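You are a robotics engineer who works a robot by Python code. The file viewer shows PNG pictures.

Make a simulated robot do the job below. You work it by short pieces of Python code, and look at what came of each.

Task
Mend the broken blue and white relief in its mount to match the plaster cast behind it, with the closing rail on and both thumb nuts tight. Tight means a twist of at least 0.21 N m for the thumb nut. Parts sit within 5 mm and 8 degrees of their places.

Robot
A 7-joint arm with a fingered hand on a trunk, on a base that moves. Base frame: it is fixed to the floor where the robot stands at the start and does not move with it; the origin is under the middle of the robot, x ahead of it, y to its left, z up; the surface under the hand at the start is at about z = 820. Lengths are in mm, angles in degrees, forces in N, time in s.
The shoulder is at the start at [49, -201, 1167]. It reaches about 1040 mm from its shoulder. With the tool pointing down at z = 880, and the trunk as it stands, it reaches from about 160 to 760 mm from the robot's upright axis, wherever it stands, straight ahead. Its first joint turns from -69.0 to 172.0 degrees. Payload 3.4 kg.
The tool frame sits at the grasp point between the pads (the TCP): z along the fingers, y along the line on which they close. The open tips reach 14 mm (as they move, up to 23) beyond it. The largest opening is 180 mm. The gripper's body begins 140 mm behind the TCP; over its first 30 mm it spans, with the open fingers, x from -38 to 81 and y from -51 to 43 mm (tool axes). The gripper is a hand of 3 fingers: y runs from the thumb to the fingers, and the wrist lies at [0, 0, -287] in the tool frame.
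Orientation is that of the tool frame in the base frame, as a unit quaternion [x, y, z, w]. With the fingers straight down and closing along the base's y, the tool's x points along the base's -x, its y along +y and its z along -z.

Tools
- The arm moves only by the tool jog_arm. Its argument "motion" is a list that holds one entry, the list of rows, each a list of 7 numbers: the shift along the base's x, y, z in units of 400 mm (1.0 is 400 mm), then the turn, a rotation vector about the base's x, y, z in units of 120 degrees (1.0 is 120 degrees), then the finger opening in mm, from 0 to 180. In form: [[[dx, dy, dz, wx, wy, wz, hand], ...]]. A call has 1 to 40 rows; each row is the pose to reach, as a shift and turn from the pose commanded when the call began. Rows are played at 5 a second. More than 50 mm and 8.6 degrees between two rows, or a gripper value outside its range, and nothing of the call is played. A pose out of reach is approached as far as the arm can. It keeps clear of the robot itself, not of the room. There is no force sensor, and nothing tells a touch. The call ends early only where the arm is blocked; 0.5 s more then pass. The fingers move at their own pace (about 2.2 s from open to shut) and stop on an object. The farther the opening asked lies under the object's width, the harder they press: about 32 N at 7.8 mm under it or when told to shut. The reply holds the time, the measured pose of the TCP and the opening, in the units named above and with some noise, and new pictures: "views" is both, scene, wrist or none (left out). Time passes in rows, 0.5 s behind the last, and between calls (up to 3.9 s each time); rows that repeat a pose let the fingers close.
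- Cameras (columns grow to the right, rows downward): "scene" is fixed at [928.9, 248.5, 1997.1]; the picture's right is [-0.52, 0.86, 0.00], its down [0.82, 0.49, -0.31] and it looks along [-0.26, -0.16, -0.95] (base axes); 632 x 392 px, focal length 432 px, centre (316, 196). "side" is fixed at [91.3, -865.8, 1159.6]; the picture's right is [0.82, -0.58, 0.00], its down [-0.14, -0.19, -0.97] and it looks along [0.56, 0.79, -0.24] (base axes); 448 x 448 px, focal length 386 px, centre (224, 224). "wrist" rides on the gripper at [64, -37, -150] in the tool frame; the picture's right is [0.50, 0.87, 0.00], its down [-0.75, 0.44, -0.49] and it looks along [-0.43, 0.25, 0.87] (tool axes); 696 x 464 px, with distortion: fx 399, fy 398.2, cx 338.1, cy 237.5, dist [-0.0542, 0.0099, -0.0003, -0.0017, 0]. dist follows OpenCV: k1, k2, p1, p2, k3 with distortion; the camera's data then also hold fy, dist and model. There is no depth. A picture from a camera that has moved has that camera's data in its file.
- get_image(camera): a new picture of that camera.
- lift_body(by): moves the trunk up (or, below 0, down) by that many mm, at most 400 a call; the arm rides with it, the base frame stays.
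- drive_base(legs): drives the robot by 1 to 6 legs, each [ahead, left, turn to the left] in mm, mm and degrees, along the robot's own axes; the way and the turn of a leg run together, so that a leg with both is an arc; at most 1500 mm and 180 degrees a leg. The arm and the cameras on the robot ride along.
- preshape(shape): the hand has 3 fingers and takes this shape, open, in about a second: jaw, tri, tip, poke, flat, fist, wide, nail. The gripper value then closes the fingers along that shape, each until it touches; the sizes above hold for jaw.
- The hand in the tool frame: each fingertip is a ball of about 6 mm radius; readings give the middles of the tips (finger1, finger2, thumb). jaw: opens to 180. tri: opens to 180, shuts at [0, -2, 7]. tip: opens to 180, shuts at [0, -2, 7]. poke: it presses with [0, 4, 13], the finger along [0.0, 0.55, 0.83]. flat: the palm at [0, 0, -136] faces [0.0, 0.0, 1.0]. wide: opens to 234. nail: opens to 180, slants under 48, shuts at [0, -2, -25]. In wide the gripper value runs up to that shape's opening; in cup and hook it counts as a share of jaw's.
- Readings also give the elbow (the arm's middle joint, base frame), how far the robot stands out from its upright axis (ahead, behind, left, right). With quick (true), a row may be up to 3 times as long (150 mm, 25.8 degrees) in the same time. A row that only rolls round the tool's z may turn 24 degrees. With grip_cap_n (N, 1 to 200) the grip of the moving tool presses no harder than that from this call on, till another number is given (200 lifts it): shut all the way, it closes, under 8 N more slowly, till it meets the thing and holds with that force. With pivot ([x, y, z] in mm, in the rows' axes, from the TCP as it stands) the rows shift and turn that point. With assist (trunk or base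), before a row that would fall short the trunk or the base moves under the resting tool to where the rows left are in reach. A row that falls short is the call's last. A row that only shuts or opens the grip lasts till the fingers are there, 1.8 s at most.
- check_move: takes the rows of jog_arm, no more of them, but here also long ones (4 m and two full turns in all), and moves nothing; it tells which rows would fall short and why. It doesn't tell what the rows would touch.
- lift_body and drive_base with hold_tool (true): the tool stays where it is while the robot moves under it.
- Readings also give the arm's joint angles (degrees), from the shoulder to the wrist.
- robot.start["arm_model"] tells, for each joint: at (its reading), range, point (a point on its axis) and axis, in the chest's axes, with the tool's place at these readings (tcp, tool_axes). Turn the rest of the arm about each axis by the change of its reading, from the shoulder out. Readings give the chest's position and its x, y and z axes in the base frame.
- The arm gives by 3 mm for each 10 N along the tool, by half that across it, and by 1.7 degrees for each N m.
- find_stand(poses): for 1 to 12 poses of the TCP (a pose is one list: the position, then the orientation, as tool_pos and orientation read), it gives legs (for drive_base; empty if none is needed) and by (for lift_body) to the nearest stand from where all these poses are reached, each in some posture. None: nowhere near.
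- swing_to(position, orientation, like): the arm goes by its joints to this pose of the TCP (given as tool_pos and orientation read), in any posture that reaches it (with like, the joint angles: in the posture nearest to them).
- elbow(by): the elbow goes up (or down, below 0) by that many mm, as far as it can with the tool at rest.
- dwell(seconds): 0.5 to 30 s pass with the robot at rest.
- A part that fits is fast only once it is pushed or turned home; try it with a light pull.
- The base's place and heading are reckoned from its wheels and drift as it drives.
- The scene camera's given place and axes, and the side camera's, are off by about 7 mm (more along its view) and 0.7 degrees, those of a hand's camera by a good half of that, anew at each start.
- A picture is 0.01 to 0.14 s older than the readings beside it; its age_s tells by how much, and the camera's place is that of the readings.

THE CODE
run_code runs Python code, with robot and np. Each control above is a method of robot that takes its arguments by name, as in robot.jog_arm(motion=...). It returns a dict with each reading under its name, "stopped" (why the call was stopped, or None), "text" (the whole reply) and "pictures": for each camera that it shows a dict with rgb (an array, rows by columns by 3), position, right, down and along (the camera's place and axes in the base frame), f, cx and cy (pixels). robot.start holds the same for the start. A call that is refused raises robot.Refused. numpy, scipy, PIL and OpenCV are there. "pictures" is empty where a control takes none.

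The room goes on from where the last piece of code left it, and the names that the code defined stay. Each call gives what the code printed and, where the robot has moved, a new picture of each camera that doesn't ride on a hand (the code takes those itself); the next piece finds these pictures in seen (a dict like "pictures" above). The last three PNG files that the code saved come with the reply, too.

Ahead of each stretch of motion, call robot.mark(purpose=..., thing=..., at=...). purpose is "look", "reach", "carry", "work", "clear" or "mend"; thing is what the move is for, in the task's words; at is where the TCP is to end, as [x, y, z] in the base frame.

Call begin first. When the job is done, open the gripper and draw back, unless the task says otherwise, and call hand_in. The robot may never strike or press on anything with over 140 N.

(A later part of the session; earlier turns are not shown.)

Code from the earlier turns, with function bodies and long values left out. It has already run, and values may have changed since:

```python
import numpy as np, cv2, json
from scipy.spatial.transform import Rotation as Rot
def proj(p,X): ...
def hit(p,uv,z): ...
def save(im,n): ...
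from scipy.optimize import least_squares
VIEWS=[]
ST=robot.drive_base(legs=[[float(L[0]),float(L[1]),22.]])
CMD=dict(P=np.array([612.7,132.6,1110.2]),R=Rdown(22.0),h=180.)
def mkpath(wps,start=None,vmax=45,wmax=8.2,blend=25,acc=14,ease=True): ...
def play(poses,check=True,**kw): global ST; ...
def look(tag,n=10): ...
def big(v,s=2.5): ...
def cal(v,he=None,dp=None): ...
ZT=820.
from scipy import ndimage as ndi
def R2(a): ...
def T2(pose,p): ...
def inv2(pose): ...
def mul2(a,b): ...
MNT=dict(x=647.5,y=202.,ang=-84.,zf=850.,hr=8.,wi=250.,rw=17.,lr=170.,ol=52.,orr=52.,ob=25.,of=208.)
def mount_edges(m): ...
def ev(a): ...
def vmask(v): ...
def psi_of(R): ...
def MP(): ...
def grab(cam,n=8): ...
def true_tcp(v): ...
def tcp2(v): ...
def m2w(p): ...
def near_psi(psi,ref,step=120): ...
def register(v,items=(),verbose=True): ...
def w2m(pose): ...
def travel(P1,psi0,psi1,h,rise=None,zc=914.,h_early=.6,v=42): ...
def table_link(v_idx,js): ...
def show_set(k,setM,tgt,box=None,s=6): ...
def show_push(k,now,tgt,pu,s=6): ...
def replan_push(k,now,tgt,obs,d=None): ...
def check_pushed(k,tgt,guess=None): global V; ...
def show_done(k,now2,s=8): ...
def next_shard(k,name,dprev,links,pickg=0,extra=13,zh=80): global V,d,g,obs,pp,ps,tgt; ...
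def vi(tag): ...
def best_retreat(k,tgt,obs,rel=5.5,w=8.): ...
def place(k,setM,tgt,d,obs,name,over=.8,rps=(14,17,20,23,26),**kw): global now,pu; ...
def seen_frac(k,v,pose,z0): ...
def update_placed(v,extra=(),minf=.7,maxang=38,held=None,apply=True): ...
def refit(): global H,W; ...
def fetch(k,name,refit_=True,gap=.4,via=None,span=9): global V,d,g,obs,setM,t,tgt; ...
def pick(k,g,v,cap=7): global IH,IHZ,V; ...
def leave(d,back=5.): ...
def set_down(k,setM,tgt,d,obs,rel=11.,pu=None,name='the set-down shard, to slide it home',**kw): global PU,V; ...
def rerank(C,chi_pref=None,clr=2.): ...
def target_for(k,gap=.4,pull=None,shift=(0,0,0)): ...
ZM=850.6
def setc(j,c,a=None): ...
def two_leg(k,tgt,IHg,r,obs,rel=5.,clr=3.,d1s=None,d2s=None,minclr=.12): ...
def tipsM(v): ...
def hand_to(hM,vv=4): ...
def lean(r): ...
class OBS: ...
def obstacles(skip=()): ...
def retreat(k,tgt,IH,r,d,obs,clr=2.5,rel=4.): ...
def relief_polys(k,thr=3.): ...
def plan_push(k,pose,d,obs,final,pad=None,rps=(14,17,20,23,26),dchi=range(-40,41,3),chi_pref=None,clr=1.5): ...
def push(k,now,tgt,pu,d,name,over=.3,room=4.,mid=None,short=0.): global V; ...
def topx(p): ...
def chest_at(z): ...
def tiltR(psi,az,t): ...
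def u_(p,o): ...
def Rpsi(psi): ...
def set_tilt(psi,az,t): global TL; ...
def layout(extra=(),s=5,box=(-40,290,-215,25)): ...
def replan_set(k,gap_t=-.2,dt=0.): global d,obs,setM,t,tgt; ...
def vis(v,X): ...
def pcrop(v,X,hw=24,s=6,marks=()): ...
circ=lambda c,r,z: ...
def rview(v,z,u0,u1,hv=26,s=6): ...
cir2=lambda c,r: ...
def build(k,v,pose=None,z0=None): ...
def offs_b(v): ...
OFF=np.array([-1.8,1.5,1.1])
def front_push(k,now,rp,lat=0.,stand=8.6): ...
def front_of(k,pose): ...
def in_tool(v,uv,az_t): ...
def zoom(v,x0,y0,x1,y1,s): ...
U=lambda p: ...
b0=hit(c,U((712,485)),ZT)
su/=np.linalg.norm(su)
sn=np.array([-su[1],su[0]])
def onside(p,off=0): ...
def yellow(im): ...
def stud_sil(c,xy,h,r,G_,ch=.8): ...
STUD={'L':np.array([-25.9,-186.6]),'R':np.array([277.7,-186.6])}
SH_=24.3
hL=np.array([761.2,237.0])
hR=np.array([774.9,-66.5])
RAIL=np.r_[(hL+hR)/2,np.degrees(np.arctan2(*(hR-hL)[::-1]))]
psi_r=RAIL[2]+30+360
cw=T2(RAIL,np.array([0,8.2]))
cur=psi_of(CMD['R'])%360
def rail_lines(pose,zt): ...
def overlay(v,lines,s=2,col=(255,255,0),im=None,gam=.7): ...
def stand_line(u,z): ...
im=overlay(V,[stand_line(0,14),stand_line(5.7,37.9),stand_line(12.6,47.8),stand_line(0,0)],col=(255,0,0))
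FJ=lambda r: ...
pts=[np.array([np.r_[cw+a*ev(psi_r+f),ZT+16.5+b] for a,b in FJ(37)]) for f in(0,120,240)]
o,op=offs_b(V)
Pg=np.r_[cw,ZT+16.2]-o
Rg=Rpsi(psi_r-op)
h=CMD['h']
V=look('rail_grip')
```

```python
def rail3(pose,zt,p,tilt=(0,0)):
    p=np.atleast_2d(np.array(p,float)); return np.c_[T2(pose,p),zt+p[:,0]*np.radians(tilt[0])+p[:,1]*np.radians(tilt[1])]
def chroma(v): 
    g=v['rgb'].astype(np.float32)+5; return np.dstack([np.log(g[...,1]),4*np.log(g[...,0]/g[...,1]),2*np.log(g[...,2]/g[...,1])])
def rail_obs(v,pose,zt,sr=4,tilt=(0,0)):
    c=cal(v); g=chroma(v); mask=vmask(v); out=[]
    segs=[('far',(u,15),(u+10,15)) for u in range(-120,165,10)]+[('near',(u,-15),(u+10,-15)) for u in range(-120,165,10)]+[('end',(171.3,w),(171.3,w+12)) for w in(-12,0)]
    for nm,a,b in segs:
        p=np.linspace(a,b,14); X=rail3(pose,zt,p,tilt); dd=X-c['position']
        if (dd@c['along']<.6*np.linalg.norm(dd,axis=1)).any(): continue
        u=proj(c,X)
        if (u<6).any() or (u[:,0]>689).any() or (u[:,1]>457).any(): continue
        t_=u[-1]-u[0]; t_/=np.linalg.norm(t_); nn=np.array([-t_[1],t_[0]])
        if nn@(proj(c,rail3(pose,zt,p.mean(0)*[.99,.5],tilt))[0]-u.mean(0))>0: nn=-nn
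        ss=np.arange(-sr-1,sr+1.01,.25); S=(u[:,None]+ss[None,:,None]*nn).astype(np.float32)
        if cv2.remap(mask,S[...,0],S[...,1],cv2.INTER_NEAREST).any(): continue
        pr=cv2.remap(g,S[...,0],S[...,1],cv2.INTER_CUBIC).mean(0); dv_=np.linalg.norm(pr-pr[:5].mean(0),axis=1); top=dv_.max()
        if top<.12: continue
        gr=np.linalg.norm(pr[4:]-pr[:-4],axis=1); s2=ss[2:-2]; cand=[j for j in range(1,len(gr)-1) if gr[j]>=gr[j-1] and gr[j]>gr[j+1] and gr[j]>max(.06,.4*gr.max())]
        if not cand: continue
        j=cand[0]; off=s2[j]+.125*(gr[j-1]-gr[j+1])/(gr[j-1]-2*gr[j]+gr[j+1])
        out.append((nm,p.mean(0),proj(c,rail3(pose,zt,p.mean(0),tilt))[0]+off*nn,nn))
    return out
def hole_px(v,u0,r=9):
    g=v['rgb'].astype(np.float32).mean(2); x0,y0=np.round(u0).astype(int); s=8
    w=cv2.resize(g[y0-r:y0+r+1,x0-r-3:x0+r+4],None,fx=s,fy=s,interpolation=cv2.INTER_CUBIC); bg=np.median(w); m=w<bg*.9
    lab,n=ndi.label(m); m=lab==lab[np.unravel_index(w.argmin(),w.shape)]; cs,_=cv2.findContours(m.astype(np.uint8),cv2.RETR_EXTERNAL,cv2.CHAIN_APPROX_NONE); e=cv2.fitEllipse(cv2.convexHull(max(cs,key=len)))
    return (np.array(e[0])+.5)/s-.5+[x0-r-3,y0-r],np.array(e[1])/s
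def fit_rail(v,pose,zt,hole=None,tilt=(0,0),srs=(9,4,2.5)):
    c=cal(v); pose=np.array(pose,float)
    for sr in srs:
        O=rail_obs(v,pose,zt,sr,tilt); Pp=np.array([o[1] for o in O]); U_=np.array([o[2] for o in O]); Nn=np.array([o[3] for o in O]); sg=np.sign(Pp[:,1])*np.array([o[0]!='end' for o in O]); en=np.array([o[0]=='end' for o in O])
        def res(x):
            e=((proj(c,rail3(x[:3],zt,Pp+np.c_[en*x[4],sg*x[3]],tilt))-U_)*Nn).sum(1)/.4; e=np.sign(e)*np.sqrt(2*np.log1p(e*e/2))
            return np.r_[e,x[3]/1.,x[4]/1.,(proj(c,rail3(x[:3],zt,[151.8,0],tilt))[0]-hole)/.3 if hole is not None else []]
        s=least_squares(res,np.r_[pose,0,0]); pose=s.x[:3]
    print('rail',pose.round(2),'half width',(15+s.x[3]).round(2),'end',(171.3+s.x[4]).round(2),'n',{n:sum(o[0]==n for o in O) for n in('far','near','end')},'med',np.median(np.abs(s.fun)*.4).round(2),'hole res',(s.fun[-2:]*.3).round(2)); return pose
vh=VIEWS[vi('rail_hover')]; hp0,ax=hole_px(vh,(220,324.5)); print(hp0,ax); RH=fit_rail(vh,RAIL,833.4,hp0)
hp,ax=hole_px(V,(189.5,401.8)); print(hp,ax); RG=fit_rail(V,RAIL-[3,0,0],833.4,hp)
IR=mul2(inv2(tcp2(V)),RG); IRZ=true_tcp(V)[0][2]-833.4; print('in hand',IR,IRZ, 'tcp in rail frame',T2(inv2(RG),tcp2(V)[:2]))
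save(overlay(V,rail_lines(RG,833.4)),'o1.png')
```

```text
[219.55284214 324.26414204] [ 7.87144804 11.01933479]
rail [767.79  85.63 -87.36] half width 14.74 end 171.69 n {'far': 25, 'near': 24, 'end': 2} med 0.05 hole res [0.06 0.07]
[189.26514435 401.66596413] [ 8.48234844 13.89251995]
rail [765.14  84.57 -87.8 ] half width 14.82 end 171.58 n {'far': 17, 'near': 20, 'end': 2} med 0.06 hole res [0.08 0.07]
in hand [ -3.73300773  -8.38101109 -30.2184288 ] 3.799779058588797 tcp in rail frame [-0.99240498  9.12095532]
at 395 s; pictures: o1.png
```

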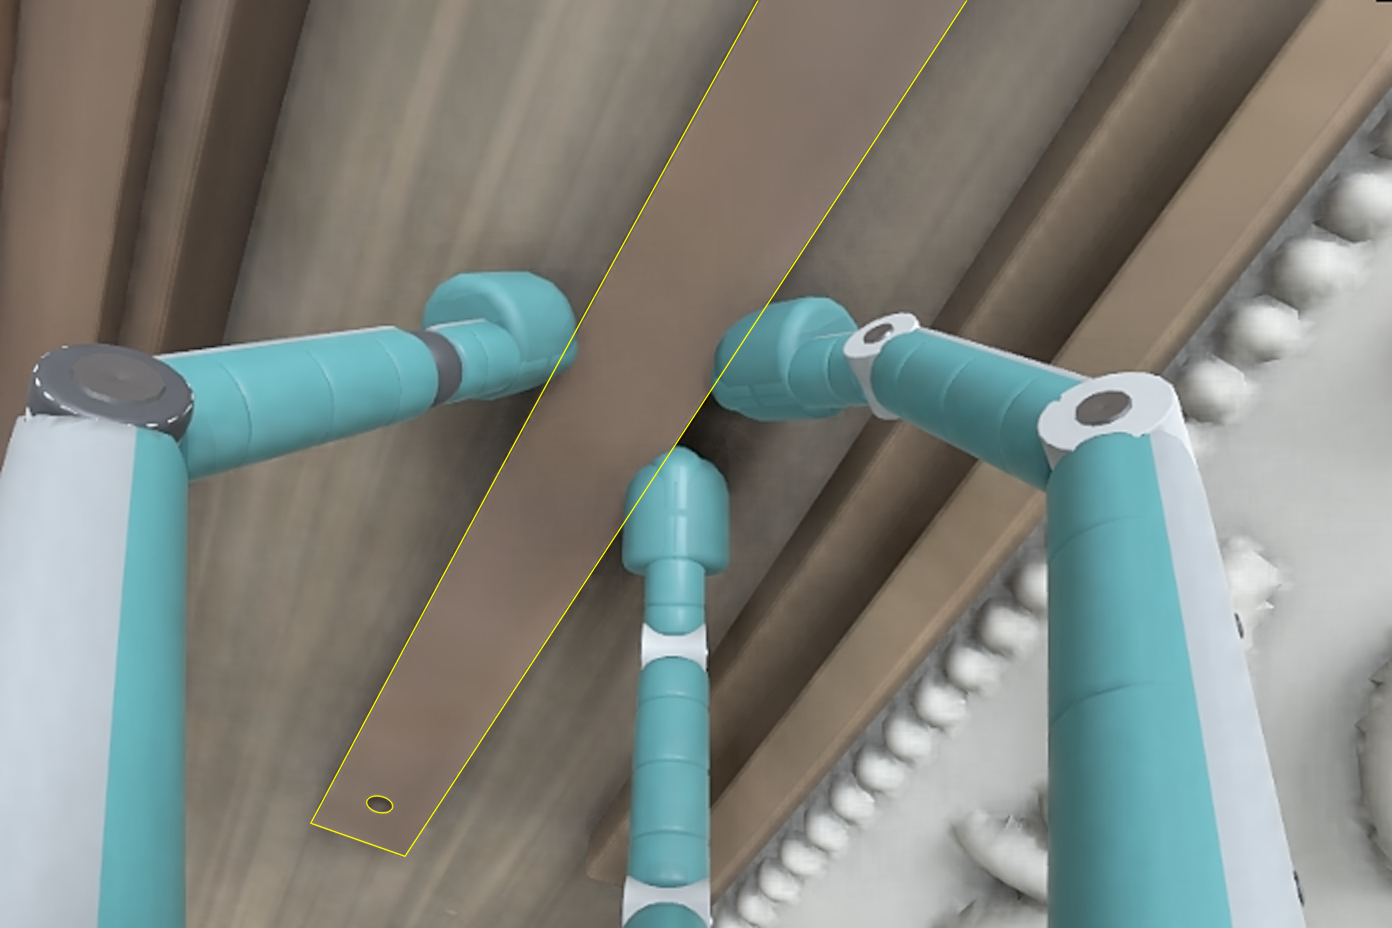

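```python
RT=mul2(MP(),np.array([125.9,-186.6,0.])); tw=mul2(RT,inv2(IR)); zh=ZM+SH_+7+12+IRZ; print(tw,zh)
robot.mark(purpose='carry',thing='closing rail',at=[tw[0],tw[1],ZM+19+12+IRZ])
P1_=np.r_[tw[:2],zh]-OFF; R1_=Rpsi(near_psi(tw[2],psi_r,360)+.15)
play(mkpath([dict(P=[*CMD['P'][:2],922],v=22,b=35),dict(P=[P1_[0]+8,P1_[1],920],R=R1_,v=30,b=20),dict(P=P1_,v=9)],acc=9))
print(ST['fingertips'])
V=look('rail_over')
def rail_mask(v,pose,zt):
    m=np.zeros((464,696),np.uint8); c=cal(v)
    X=np.vstack([rail3(pose,z,[(u,w) for u in np.linspace(-110,172,12) for w in(-15,15)]) for z in(zt,zt-12)]); cv2.fillConvexPoly(m,cv2.convexHull(proj(c,X).astype(np.int32)),1); return cv2.dilate(m,np.ones((5,5)))
def register_rail(v):
    m0=vmask(v).copy(); v['mask']=m0|rail_mask(v,mul2(tcp2(v),IR),true_tcp(v)[0][2]-IRZ); register(v); v['mask']=m0
register_rail(V)
hp2,ax=hole_px(V,hp); print('hole px',hp2,hp,ax)
zt=true_tcp(V)[0][2]-IRZ; RO=fit_rail(V,mul2(tcp2(V),IR),zt,hp2); print('zt-ZM',zt-ZM,'rail in mount',w2m(RO),'holes',T2(w2m(RO),np.array([[-151.8,0],[151.8,0]])).round(2))
im=overlay(V,rail_lines(RO,zt)); im=overlay(V,[np.linspace(*e,30) for e in mount_edges(MNT).values()]+[circ(m2w(STUD['R']),3,zt)],col=(255,0,0),im=im); save(im,'o1.png'); save(big(V,2),'o2.png')
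```

```text
[483.36899307  59.93256123 -54.57045858] 897.6997790585888
t 399.5 rows 18 cmd [485.2  58.4 896.6] err [-3.2  0.9  1.1] [-0.   0.5 -0.3] w 36.9 q [  75   69  -78  132  -97   91 -102] chest [105.5, 144.9, 1226.4] 
[[9.8, 10.7, 3.7], [-10.5, 9.9, 3.7], [0.0, -27.0, 6.3]]
reg n 26 ['OF', 'OR'] med 0.09 dp [ 1.61 -0.31  0.44 -0.04 -0.    0.01] offs [-1.    1.68  0.62] -0.17
hole px [192.27226257 400.57710743] [189.26514435 401.66596413] [ 8.08327961 13.74009418]
rail [475.7   59.72 -84.58] half width 15.05 end 171.18 n {'far': 18, 'near': 21, 'end': 2} med 0.13 hole res [0.12 0.06]
zt-ZM 42.82404893813123 rail in mount [ 124.42735711 -185.13282989    0.20897973] holes [[ -27.37 -185.69]
 [ 276.23 -184.58]]
at 400 s; pictures: scene, side, o1.png, o2.png
```

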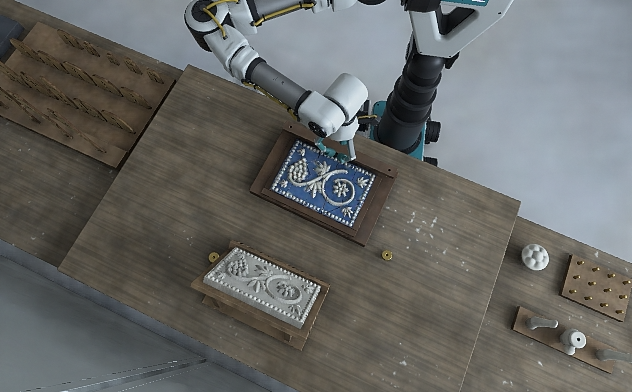

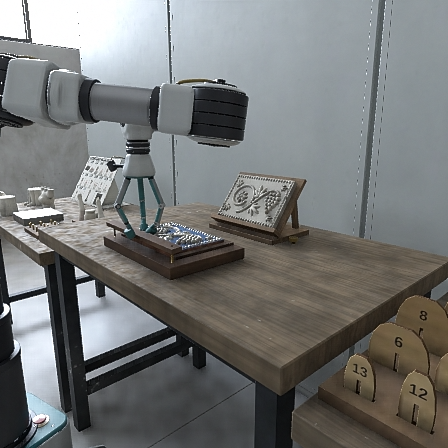

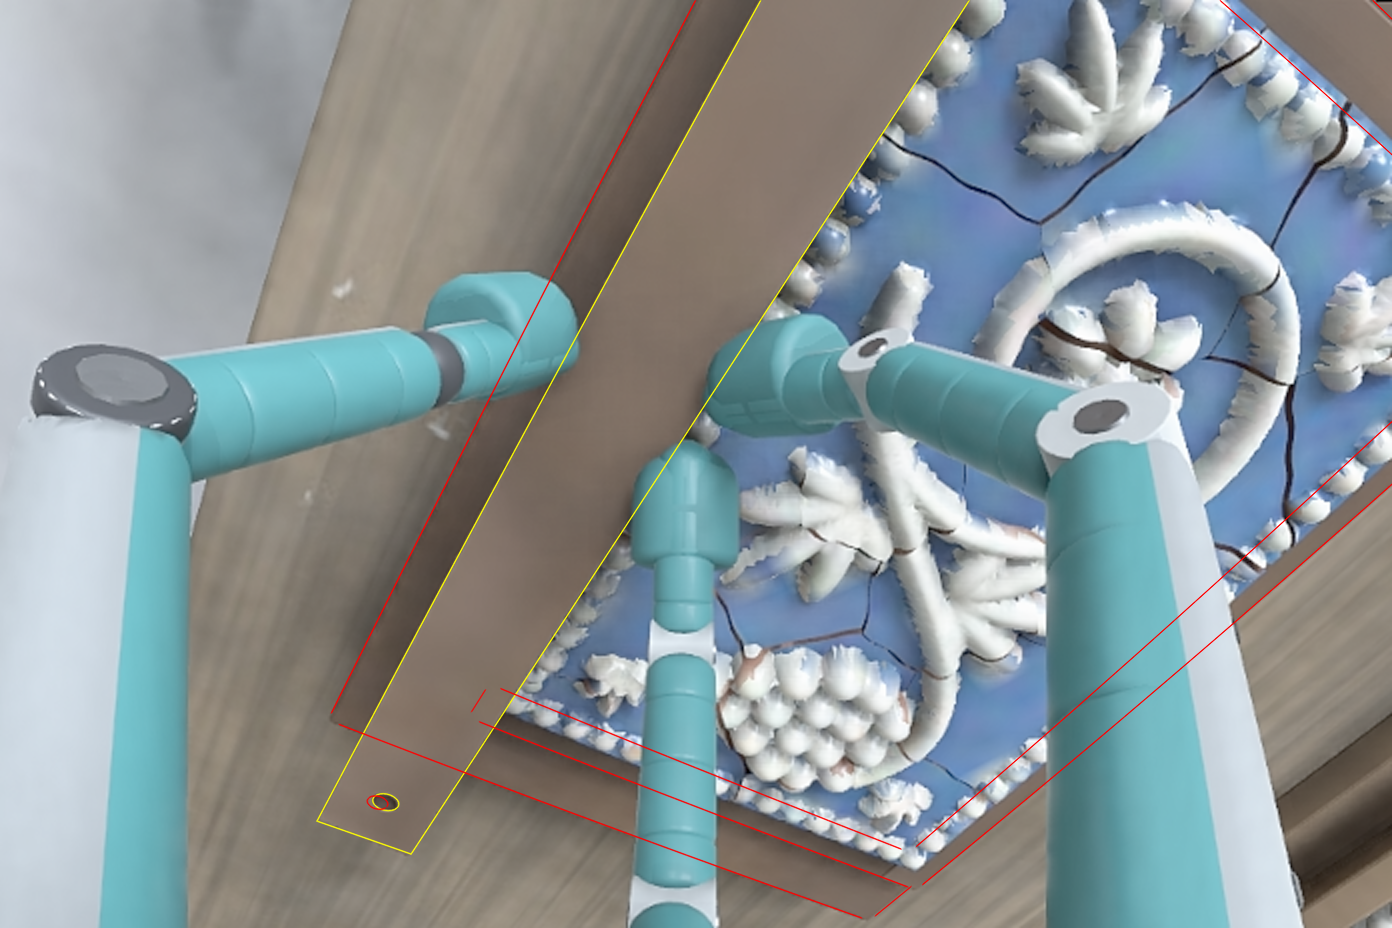

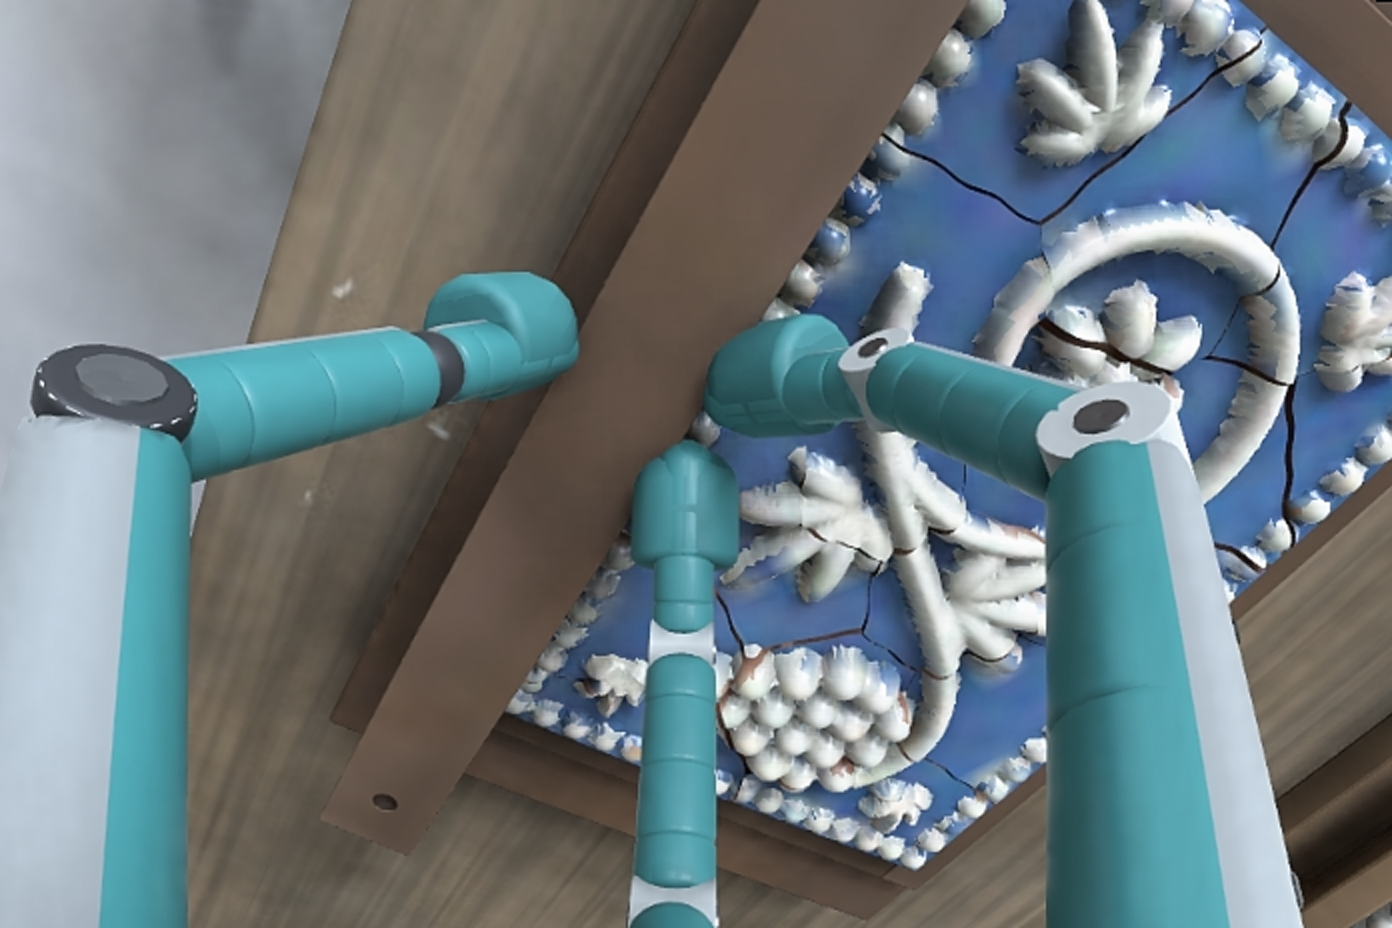

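```python
r_=robot.get_image(camera='wrist'); print(r_['text'][:900])
V1_=V; V=look('rail_over2'); register_rail(V)
hp3,ax=hole_px(V,hp2); print('hole px',hp3,hp2,hp)
save(np.hstack([zoom(VIEWS[vi('rail_grip')],270,130,440,300,3),zoom(V1_,270,130,440,300,3),zoom(V,270,130,440,300,3)]),'o1.png')
sd_=grab('side'); save(zoom(sd_,95,180,215,275,10),'o2.png')
```

```text
taken
reg n 26 ['OF', 'OR'] med 0.09 dp [ 1.61 -0.31  0.44 -0.04 -0.    0.01] offs [-1.    1.68  0.62] -0.17
hole px [192.28126717 400.57397652] [192.27226257 400.57710743] [189.26514435 401.66596413]
at 400 s; pictures: o1.png, o2.png
```

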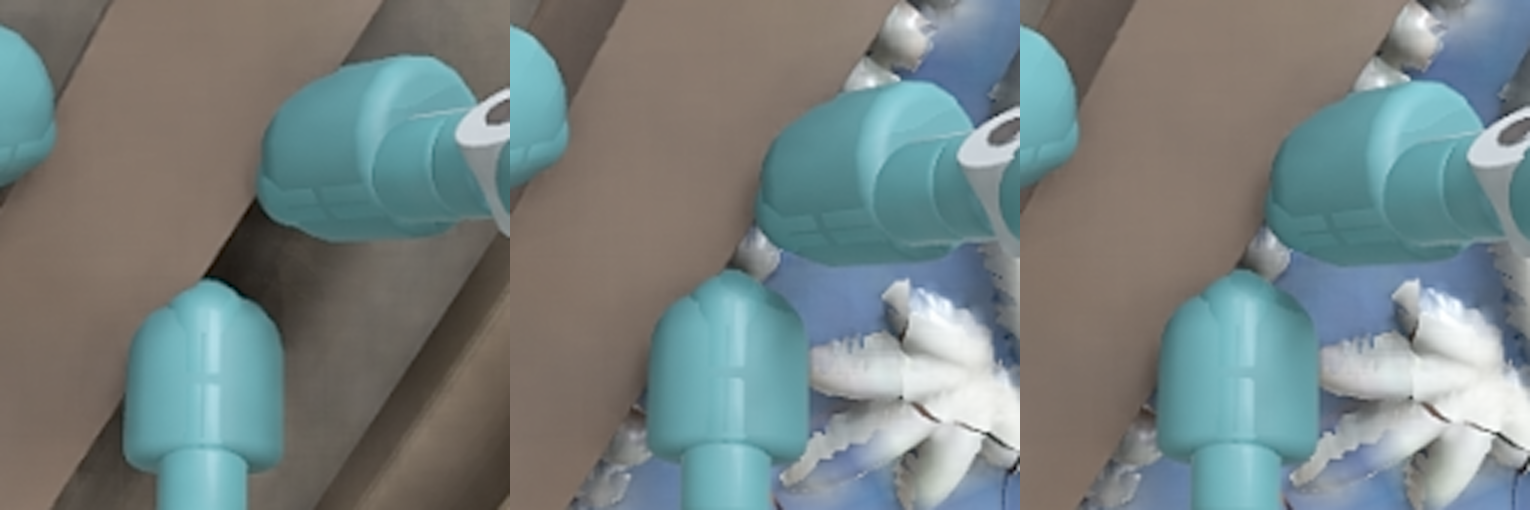

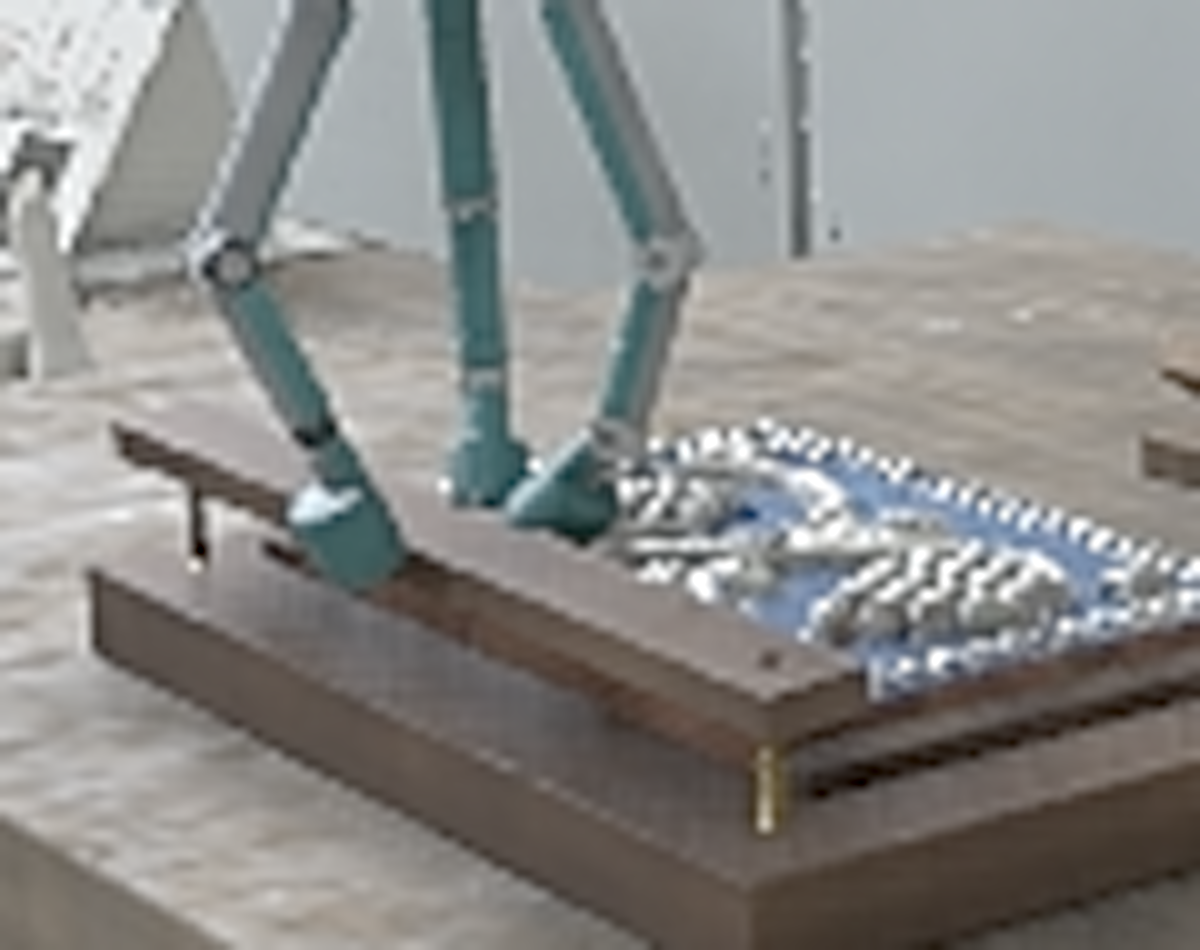

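```python
def edge_profile(v,pose,zt):
    c=cal(v); O=rail_obs(v,pose,zt,2.5); out={}
    for nm in('far','near'):
        q=np.array([T2(inv2(pose),hit(c,o[2],zt)[:2]) for o in O if o[0]==nm]); out[nm]=q
        A_=np.c_[np.ones(len(q)),q[:,0]]; s=least_squares(lambda x:A_@x-q[:,1],[q[:,1].mean(),0],loss='soft_l1',f_scale=.1); out[nm+'f']=s.x; print(nm,s.x[0].round(2),(s.x[1]*152).round(2),np.round(q[:,1]-A_@s.x,1))
    w=out['farf']-out['nearf']; print('width',w[0].round(2),'change over 152 mm',(w[1]*152).round(2))
edge_profile(vh,RH,833.4); edge_profile(VIEWS[vi('rail_grip')],RG,833.4); edge_profile(V,RO,zt)
# side camera: register to the mount
def line_obs(c,g,X0,X1,n,sr=2.5):
    out=[]
    for i in range(n):
        X=np.linspace(X0+(X1-X0)*i/n,X0+(X1-X0)*(i+1)/n,16); u=proj(c,X); t_=u[-1]-u[0]; t_/=np.linalg.norm(t_); nn=np.array([-t_[1],t_[0]]); ss=np.arange(-sr-.5,sr+.51,.25); S=(u[:,None]+ss[None,:,None]*nn).astype(np.float32)
        pr=cv2.remap(g,S[...,0],S[...,1],cv2.INTER_CUBIC).mean(0); gr=np.linalg.norm(pr[4:]-pr[:-4],axis=1); j=gr.argmax()
        if j in(0,len(gr)-1): continue
        out.append((X.mean(0),proj(c,X.mean(0))+(ss[2:-2][j]+.125*(gr[j-1]-gr[j+1])/(gr[j-1]-2*gr[j]+gr[j+1]))*nn,nn))
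    return out
M3=lambda a,b,z:np.r_[m2w(np.array([a,b],float)),z]
zf=MNT['zf']; aL,aR,bF,bB=-MNT['ol'],250.8+MNT['orr'],-MNT['of'],MNT['ob']
SL=[(M3(aL+3,bF,zf),M3(aR-3,bF,zf),8),(M3(aR,bF+3,zf),M3(aR,bB-3,zf),6),(M3(aR,bF,zf-3),M3(aR,bF,ZT+3),1),(M3(aL,bF,zf-3),M3(aL,bF,ZT+3),1),(M3(aR,bB,zf-3),M3(aR,bB,ZT+3),1),(M3(aL+3,bF,ZT),M3(aR-3,bF,ZT),6),(M3(aR,bF+3,ZT),M3(aR,bB-3,ZT),5)]
def reg_side(v,lines=SL):
    g=v['rgb'].astype(np.float32); v.setdefault('dp',np.zeros(6))
    for sr in(6,3,2):
        O=sum([line_obs(cal(v),g,a,b,n,sr) for a,b,n in lines],[]); X=np.array([o[0] for o in O]); U_=np.array([o[1] for o in O]); Nn=np.array([o[2] for o in O])
        def res(x):
            e=((proj(cal(v,dp=x),X)-U_)*Nn).sum(1)/.2; return np.r_[np.sign(e)*np.sqrt(2*np.log1p(e*e/2)),x/np.array([8,8,8,.7,.7,.7])]
        s=least_squares(res,v['dp']); v['dp']=s.x
    print('side dp',s.x.round(2),'med',(np.median(np.abs(s.fun[:-6]))*.2).round(2),len(O))
def side_overlay(v,lines,box=(95,180,215,285),s=11):
    im=zoom(v,*box,s).copy(); c=cal(v)
    for X,col in lines: cv2.polylines(im,[(((proj(c,X)+.5-box[:2])*s-.5)*16).round().astype(np.int32)],False,col,1,cv2.LINE_AA,shift=4)
    return im
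sd_['dp']=np.zeros(6); print((proj(cal(sd_),M3(aR,bF,zf))+.5-[95,180])*10,(proj(cal(sd_),M3(aL,bF,zf))+.5-[95,180])*10)
reg_side(sd_)
def rail_box(pose,zt,tilt=(0,0)):
    f=lambda p,z:rail3(pose,z,p,tilt); return [f([(-171.3,15),(-171.3,-15),(171.3,-15),(171.3,15),(-171.3,15)],zt),f([(-171.3,-15),(171.3,-15),(171.3,15)],zt-12),f(np.array([151.8,0])+3.8*ev(np.arange(0,361,30.)),zt)]
save(side_overlay(sd_,[(np.array([a,b]),(255,0,0)) for a,b,n in SL]+[(x,(255,255,0)) for x in rail_box(RO,zt)]+[(np.array([M3(*STUD[j],ZM),M3(*STUD[j],ZM+SH_)]),(0,255,0)) for j in'LR']),'o1.png')
```

```text
far 14.73 0.01 [ 0.  -0.  -0.   0.   0.   0.   0.   0.1 -0.  -0.  -0.8  0.1  0.  -0.8
 -0.   0.   0.  -0.  -0.  -0.   0.1  0.  -0.  -0.1  0.5]
near -14.73 -0.01 [-0.  -0.  -0.   0.   0.   0.   0.   0.   0.  -0.1 -0.  -0.   0.  -0.
  0.   0.  -0.  -0.1 -0.  -0.1  0.   0.  -0.   0.1]
width 29.47 change over 152 mm 0.02
far 14.81 0.05 [-0.  -0.   0.   0.   0.   0.   0.  -0.1 -0.1 -0.1 -0.1 -0.1 -0.  -0.1
  0.3  0.1  0.1]
near -14.81 -0.02 [ 0.   0.   0.   0.   0.  -0.  -0.  -0.  -0.  -0.  -0.  -0.  -0.   0.
 -0.  -0.  -0.  -0.   0.   0.1]
width 29.62 change over 152 mm 0.08
far 15.07 -0.21 [-0.1  0.1 -0.1 -0.1  0.1  0.1  0.2  0.1  0.1 -0.  -0.1 -0.  -0.1 -0.2
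 -0.7  0.2  0.2 -0. ]
near -15.08 0.22 [ 0.1  0.   0.1  0.1  0.   0.   0.  -0.  -0.1 -0.1 -0.1 -0.1 -0.1 -0.1
 -0.1 -0.1  0.   0.1  0.2  0.2  0.2]
width 30.16 change over 152 mm -0.44
[752.10474197 902.39740811] [ 93.2944663  578.71929868]
side dp [-2.19 -1.52  2.37 -0.15  0.46 -0.27] med 0.1 28
at 400 s; pictures: o1.png
```

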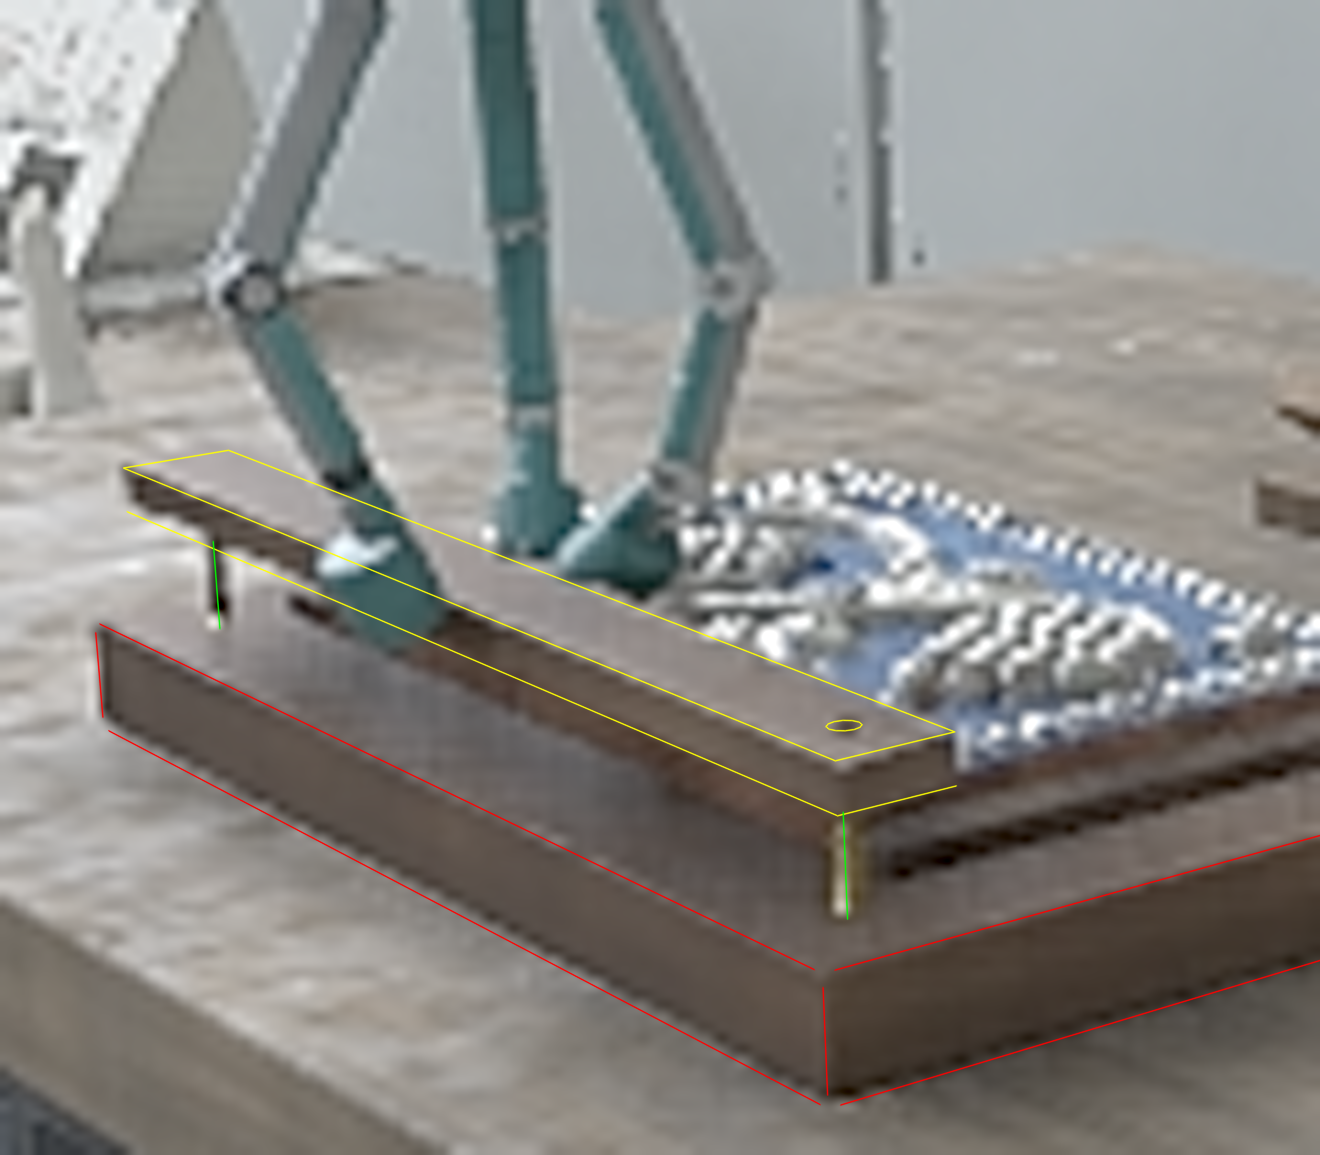

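```python
def joint_rail(v,sv,pose,zt,hole,verbose=True):
    cw_,cs_=cal(v),cal(sv); g=sv['rgb'].astype(np.float32); x=np.r_[pose,zt,0,0,0,0]
    loc=lambda x,p:rail3(x[:3],x[3],p[:,:2],x[4:6])+np.c_[0*p[:,:2],p[:,2]]
    for it in range(2):
        O=rail_obs(v,x[:3],x[3],3,x[4:6]); Pw=np.array([[*o[1],0] for o in O]); Uw=np.array([o[2] for o in O]); Nw=np.array([o[3] for o in O]); sg=np.sign(Pw[:,1])*np.array([o[0]!='end' for o in O]); en=np.array([o[0]=='end' for o in O])
        Ps,Us,Ns=[],[],[]
        for a,b,n in[((-168,-14.8,0),(-45,-14.8,0),3),((45,-14.8,0),(168,-14.8,0),4),((171.5,-13,0),(171.5,13,0),1),((-168,-14.8,-12),(-140,-14.8,-12),1),((171.5,14.8,-1.5),(171.5,14.8,-10),1),((-171.5,-14.8,-2),(-171.5,-14.8,-10),1)]:
            a,b=np.array(a,float),np.array(b,float)
            for i in range(n):
                p=np.array([a+(b-a)*i/n,a+(b-a)*(i+1)/n]); X=loc(x,p); o=line_obs(cs_,g,X[0],X[1],1,1.8)
                if o: Ps.append(p.mean(0)); Us.append(o[0][1]); Ns.append(o[0][2])
        Ps,Us,Ns=map(np.array,(Ps,Us,Ns)); rb=lambda e:np.sign(e)*np.sqrt(2*np.log1p(e*e/2))
        def res(x):
            e1=((proj(cw_,loc(x,Pw+np.c_[en*x[7],sg*x[6],0*sg]))-Uw)*Nw).sum(1)/1.2; e2=((proj(cs_,loc(x,Ps))-Us)*Ns).sum(1)/.2
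            return np.r_[rb(e1),x[6]/.5,x[7]/.5,(x[3]-zt)/1.,x[4]/.5,x[5]/2.,(proj(cw_,loc(x,np.array([[151.8,0,0]])))[0]-hole)/.3,rb(e2)]
        s=least_squares(res,x); x=s.x
    Hh=loc(x,np.array([[-151.8,0,-12],[151.8,0,-12.]])); HM=T2(inv2(MP()),Hh[:,:2])
    if verbose: print('tilt',x[4:6].round(2),'side res px',(s.fun[-len(Ps):]*.2).round(2),'\nholes - studs',(HM-[STUD['L'],STUD['R']]).round(2).tolist(),'underside over floor',(Hh[:,2]-ZM).round(1))
    return x,HM
xr,HM=joint_rail(V,sd_,RO,zt,hp3)
update_placed(V,apply=False,minf=.6,maxang=50)
print('tips',[a.round(1) for a in tipsM(V)])
```

```text
tilt [-0.44  1.36] side res px [-0.05  0.    0.03 -0.04 -0.06 -0.05 -0.05  0.02  0.29 -0.09 -0.04] 
holes - studs [[-0.79, 0.63], [-0.8, 2.01]] underside over floor [32.6 30.3]
placed moved {'E': [0.29, 1.84, -0.42], 'F': [0.28, 1.91, 0.65], 'C': [1.06, 0.72, -0.45], 'I': [0.2, 0.73, -0.66], 'K': [1.48, 2.78, -0.05], 'O': [0.08, 0.72, 0.68], 'M': [0.49, 0.54, 0.05], 'A': [0.72, 0.87, 0.44], 'G': [0.61, 1.39, -0.65], 'Q': [0.28, 0.46, 0.94]}
tips [array([[ 115. , -166. ],
       [ 135.3, -166.8],
       [ 124.9, -203.7]]), array([42.9, 42.9, 40.5])]
at 400 s; pictures: none, as the robot has not moved
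```

```python
def rail_step(da,db,dyaw,dz,v=4):
    e=R2(MNT['ang'])@np.array([da,db]); return mkpath([dict(P=CMD['P']+np.r_[e,dz],R=Rot.from_euler('z',dyaw,degrees=True)*CMD['R'],v=v)])
def rail_look(tag):
    global V,sd_,xr,HM,hp3,zt
    V=look(tag); register_rail(V); hp3,ax=hole_px(V,hp3); zt=true_tcp(V)[0][2]-IRZ; p0=fit_rail(V,mul2(tcp2(V),IR),zt,hp3)
    dp=sd_['dp']; sd_=grab('side'); sd_['dp']=dp; xr,HM=joint_rail(V,sd_,p0,zt,hp3); print('hole px',hp3,'tips',ST['fingertips'],tipsM(V)[1].round(1))
    save(side_overlay(sd_,[(x,(255,255,0)) for x in rail_box(xr[:3],xr[3],xr[4:6])]),'o2.png'); save(overlay(V,[circ(m2w(STUD['R']),3,xr[3]+152*np.radians(xr[4]))],col=(255,0,0)),'o1.png')
robot.mark(purpose='carry',thing='closing rail onto its two studs',at=[tw[0],tw[1],ZM+18+12+IRZ])
play(rail_step(1.,-1.,-.26,-4.))
rail_look('rail_low')
```

```text
t 400.3 rows 2 cmd [484.3  57.3 892.6] err [-2.8  0.5 -0.6] [0.2 0.1 0.1] w 36.9 q [  75   70  -78  132  -98   91 -102] chest [105.5, 145.0, 1226.4] 
reg n 26 ['OF', 'OR'] med 0.09 dp [ 2.64  0.83 -0.58  0.05  0.03  0.11] offs [-0.8   0.98  0.64] 0.04
rail [474.94  58.58 -84.66] half width 15.03 end 171.46 n {'far': 18, 'near': 20, 'end': 2} med 0.18 hole res [0.07 0.05]
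tilt [-0.5  1.7] side res px [ 0.01 -0.   -0.03 -0.07 -0.06 -0.07 -0.06  0.03  0.32 -0.18  0.04] 
holes - studs [[0.99, 0.02], [0.99, 1.03]] underside over floor [28.5 25.8]
hole px [192.25434971 400.58087063] tips [[9.8, 10.7, 3.7], [-10.5, 9.9, 3.7], [0.0, -27.0, 6.3]] [39.  38.9 36.4]
at 400 s; pictures: scene, side, o2.png, o1.png
```

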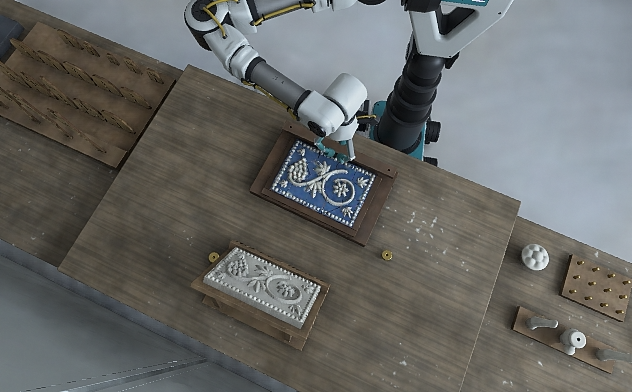

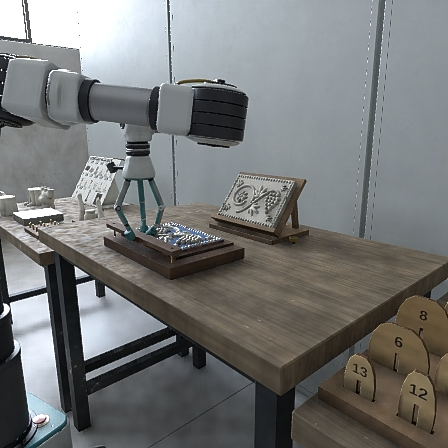

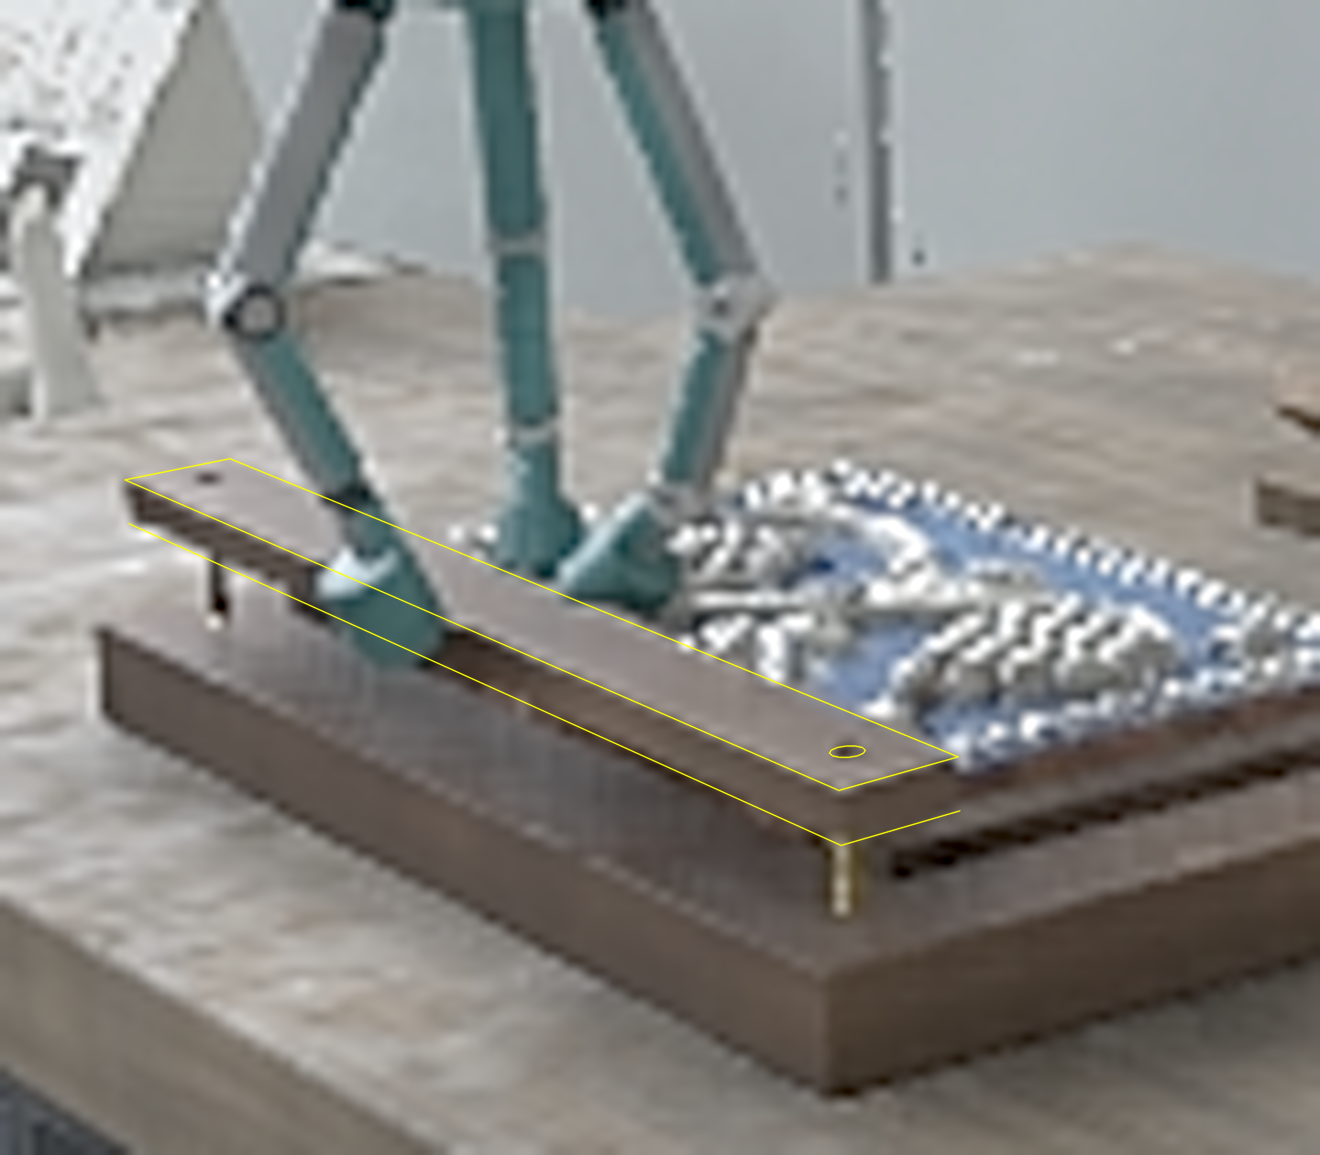

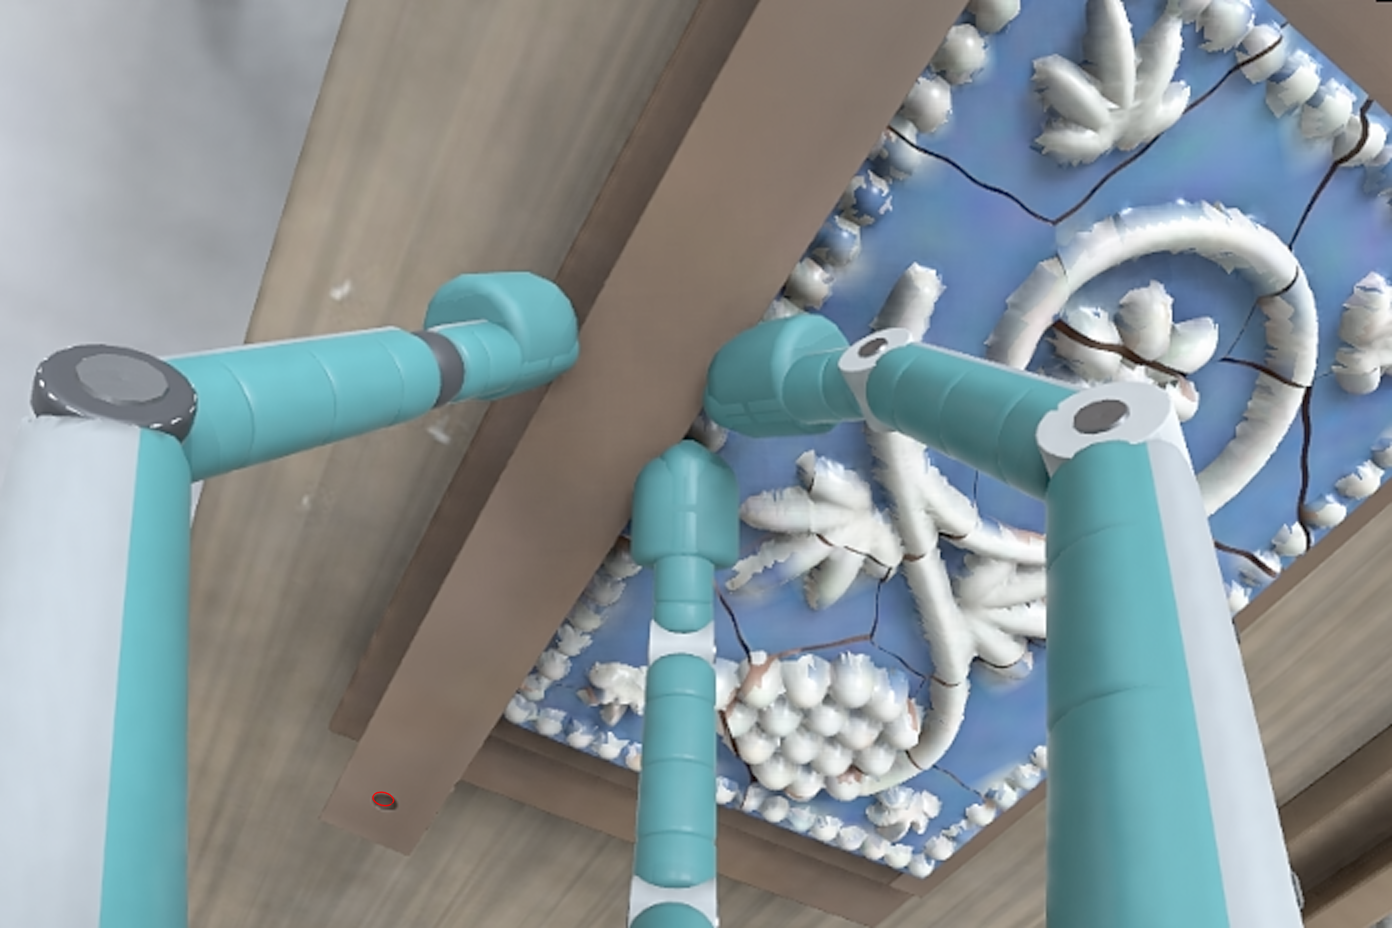

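```python
e=R2(MNT['ang'])@np.array([-.5,-.3]); Rn=Rot.from_euler('z',-.18,degrees=True)*CMD['R']
play(mkpath([dict(P=CMD['P']+np.r_[e,-1.],R=Rn,v=2.5,b=0),dict(P=CMD['P']+np.r_[e,-9.5],v=3)]))
rail_look('rail_in')
```

```text
t 401.5 rows 4 cmd [483.9  57.8 883.1] err [-3.   1.2  0.7] [0.2 0.1 0.3] w 36.5 q [  74   69  -78  132  -99   90 -102] chest [105.2, 144.9, 1226.4] 
reg n 22 ['OF', 'OR'] med 0.18 dp [ 1.7   0.07  0.09 -0.   -0.04  0.11] offs [0.02 1.94 0.87] 0.39
rail [475.31  58.54 -84.68] half width 15.07 end 171.75 n {'far': 18, 'near': 20, 'end': 2} med 0.11 hole res [-0.05  0.01]
tilt [-0.35  0.42] side res px [ 0.05 -0.03  0.05 -0.07 -0.1  -0.03 -0.04  0.2   0.27  0.    0.22] 
holes - studs [[-0.34, 0.44], [-0.34, 1.23]] underside over floor [19.4 17.6]
hole px [190.2692461  401.74059391] tips [[9.4, 11.6, 3.2], [-9.9, 11.3, 3.5], [0.0, -27.0, 6.3]] [30.2 29.8 27.1]
at 401 s; pictures: scene, side, o2.png, o1.png
```

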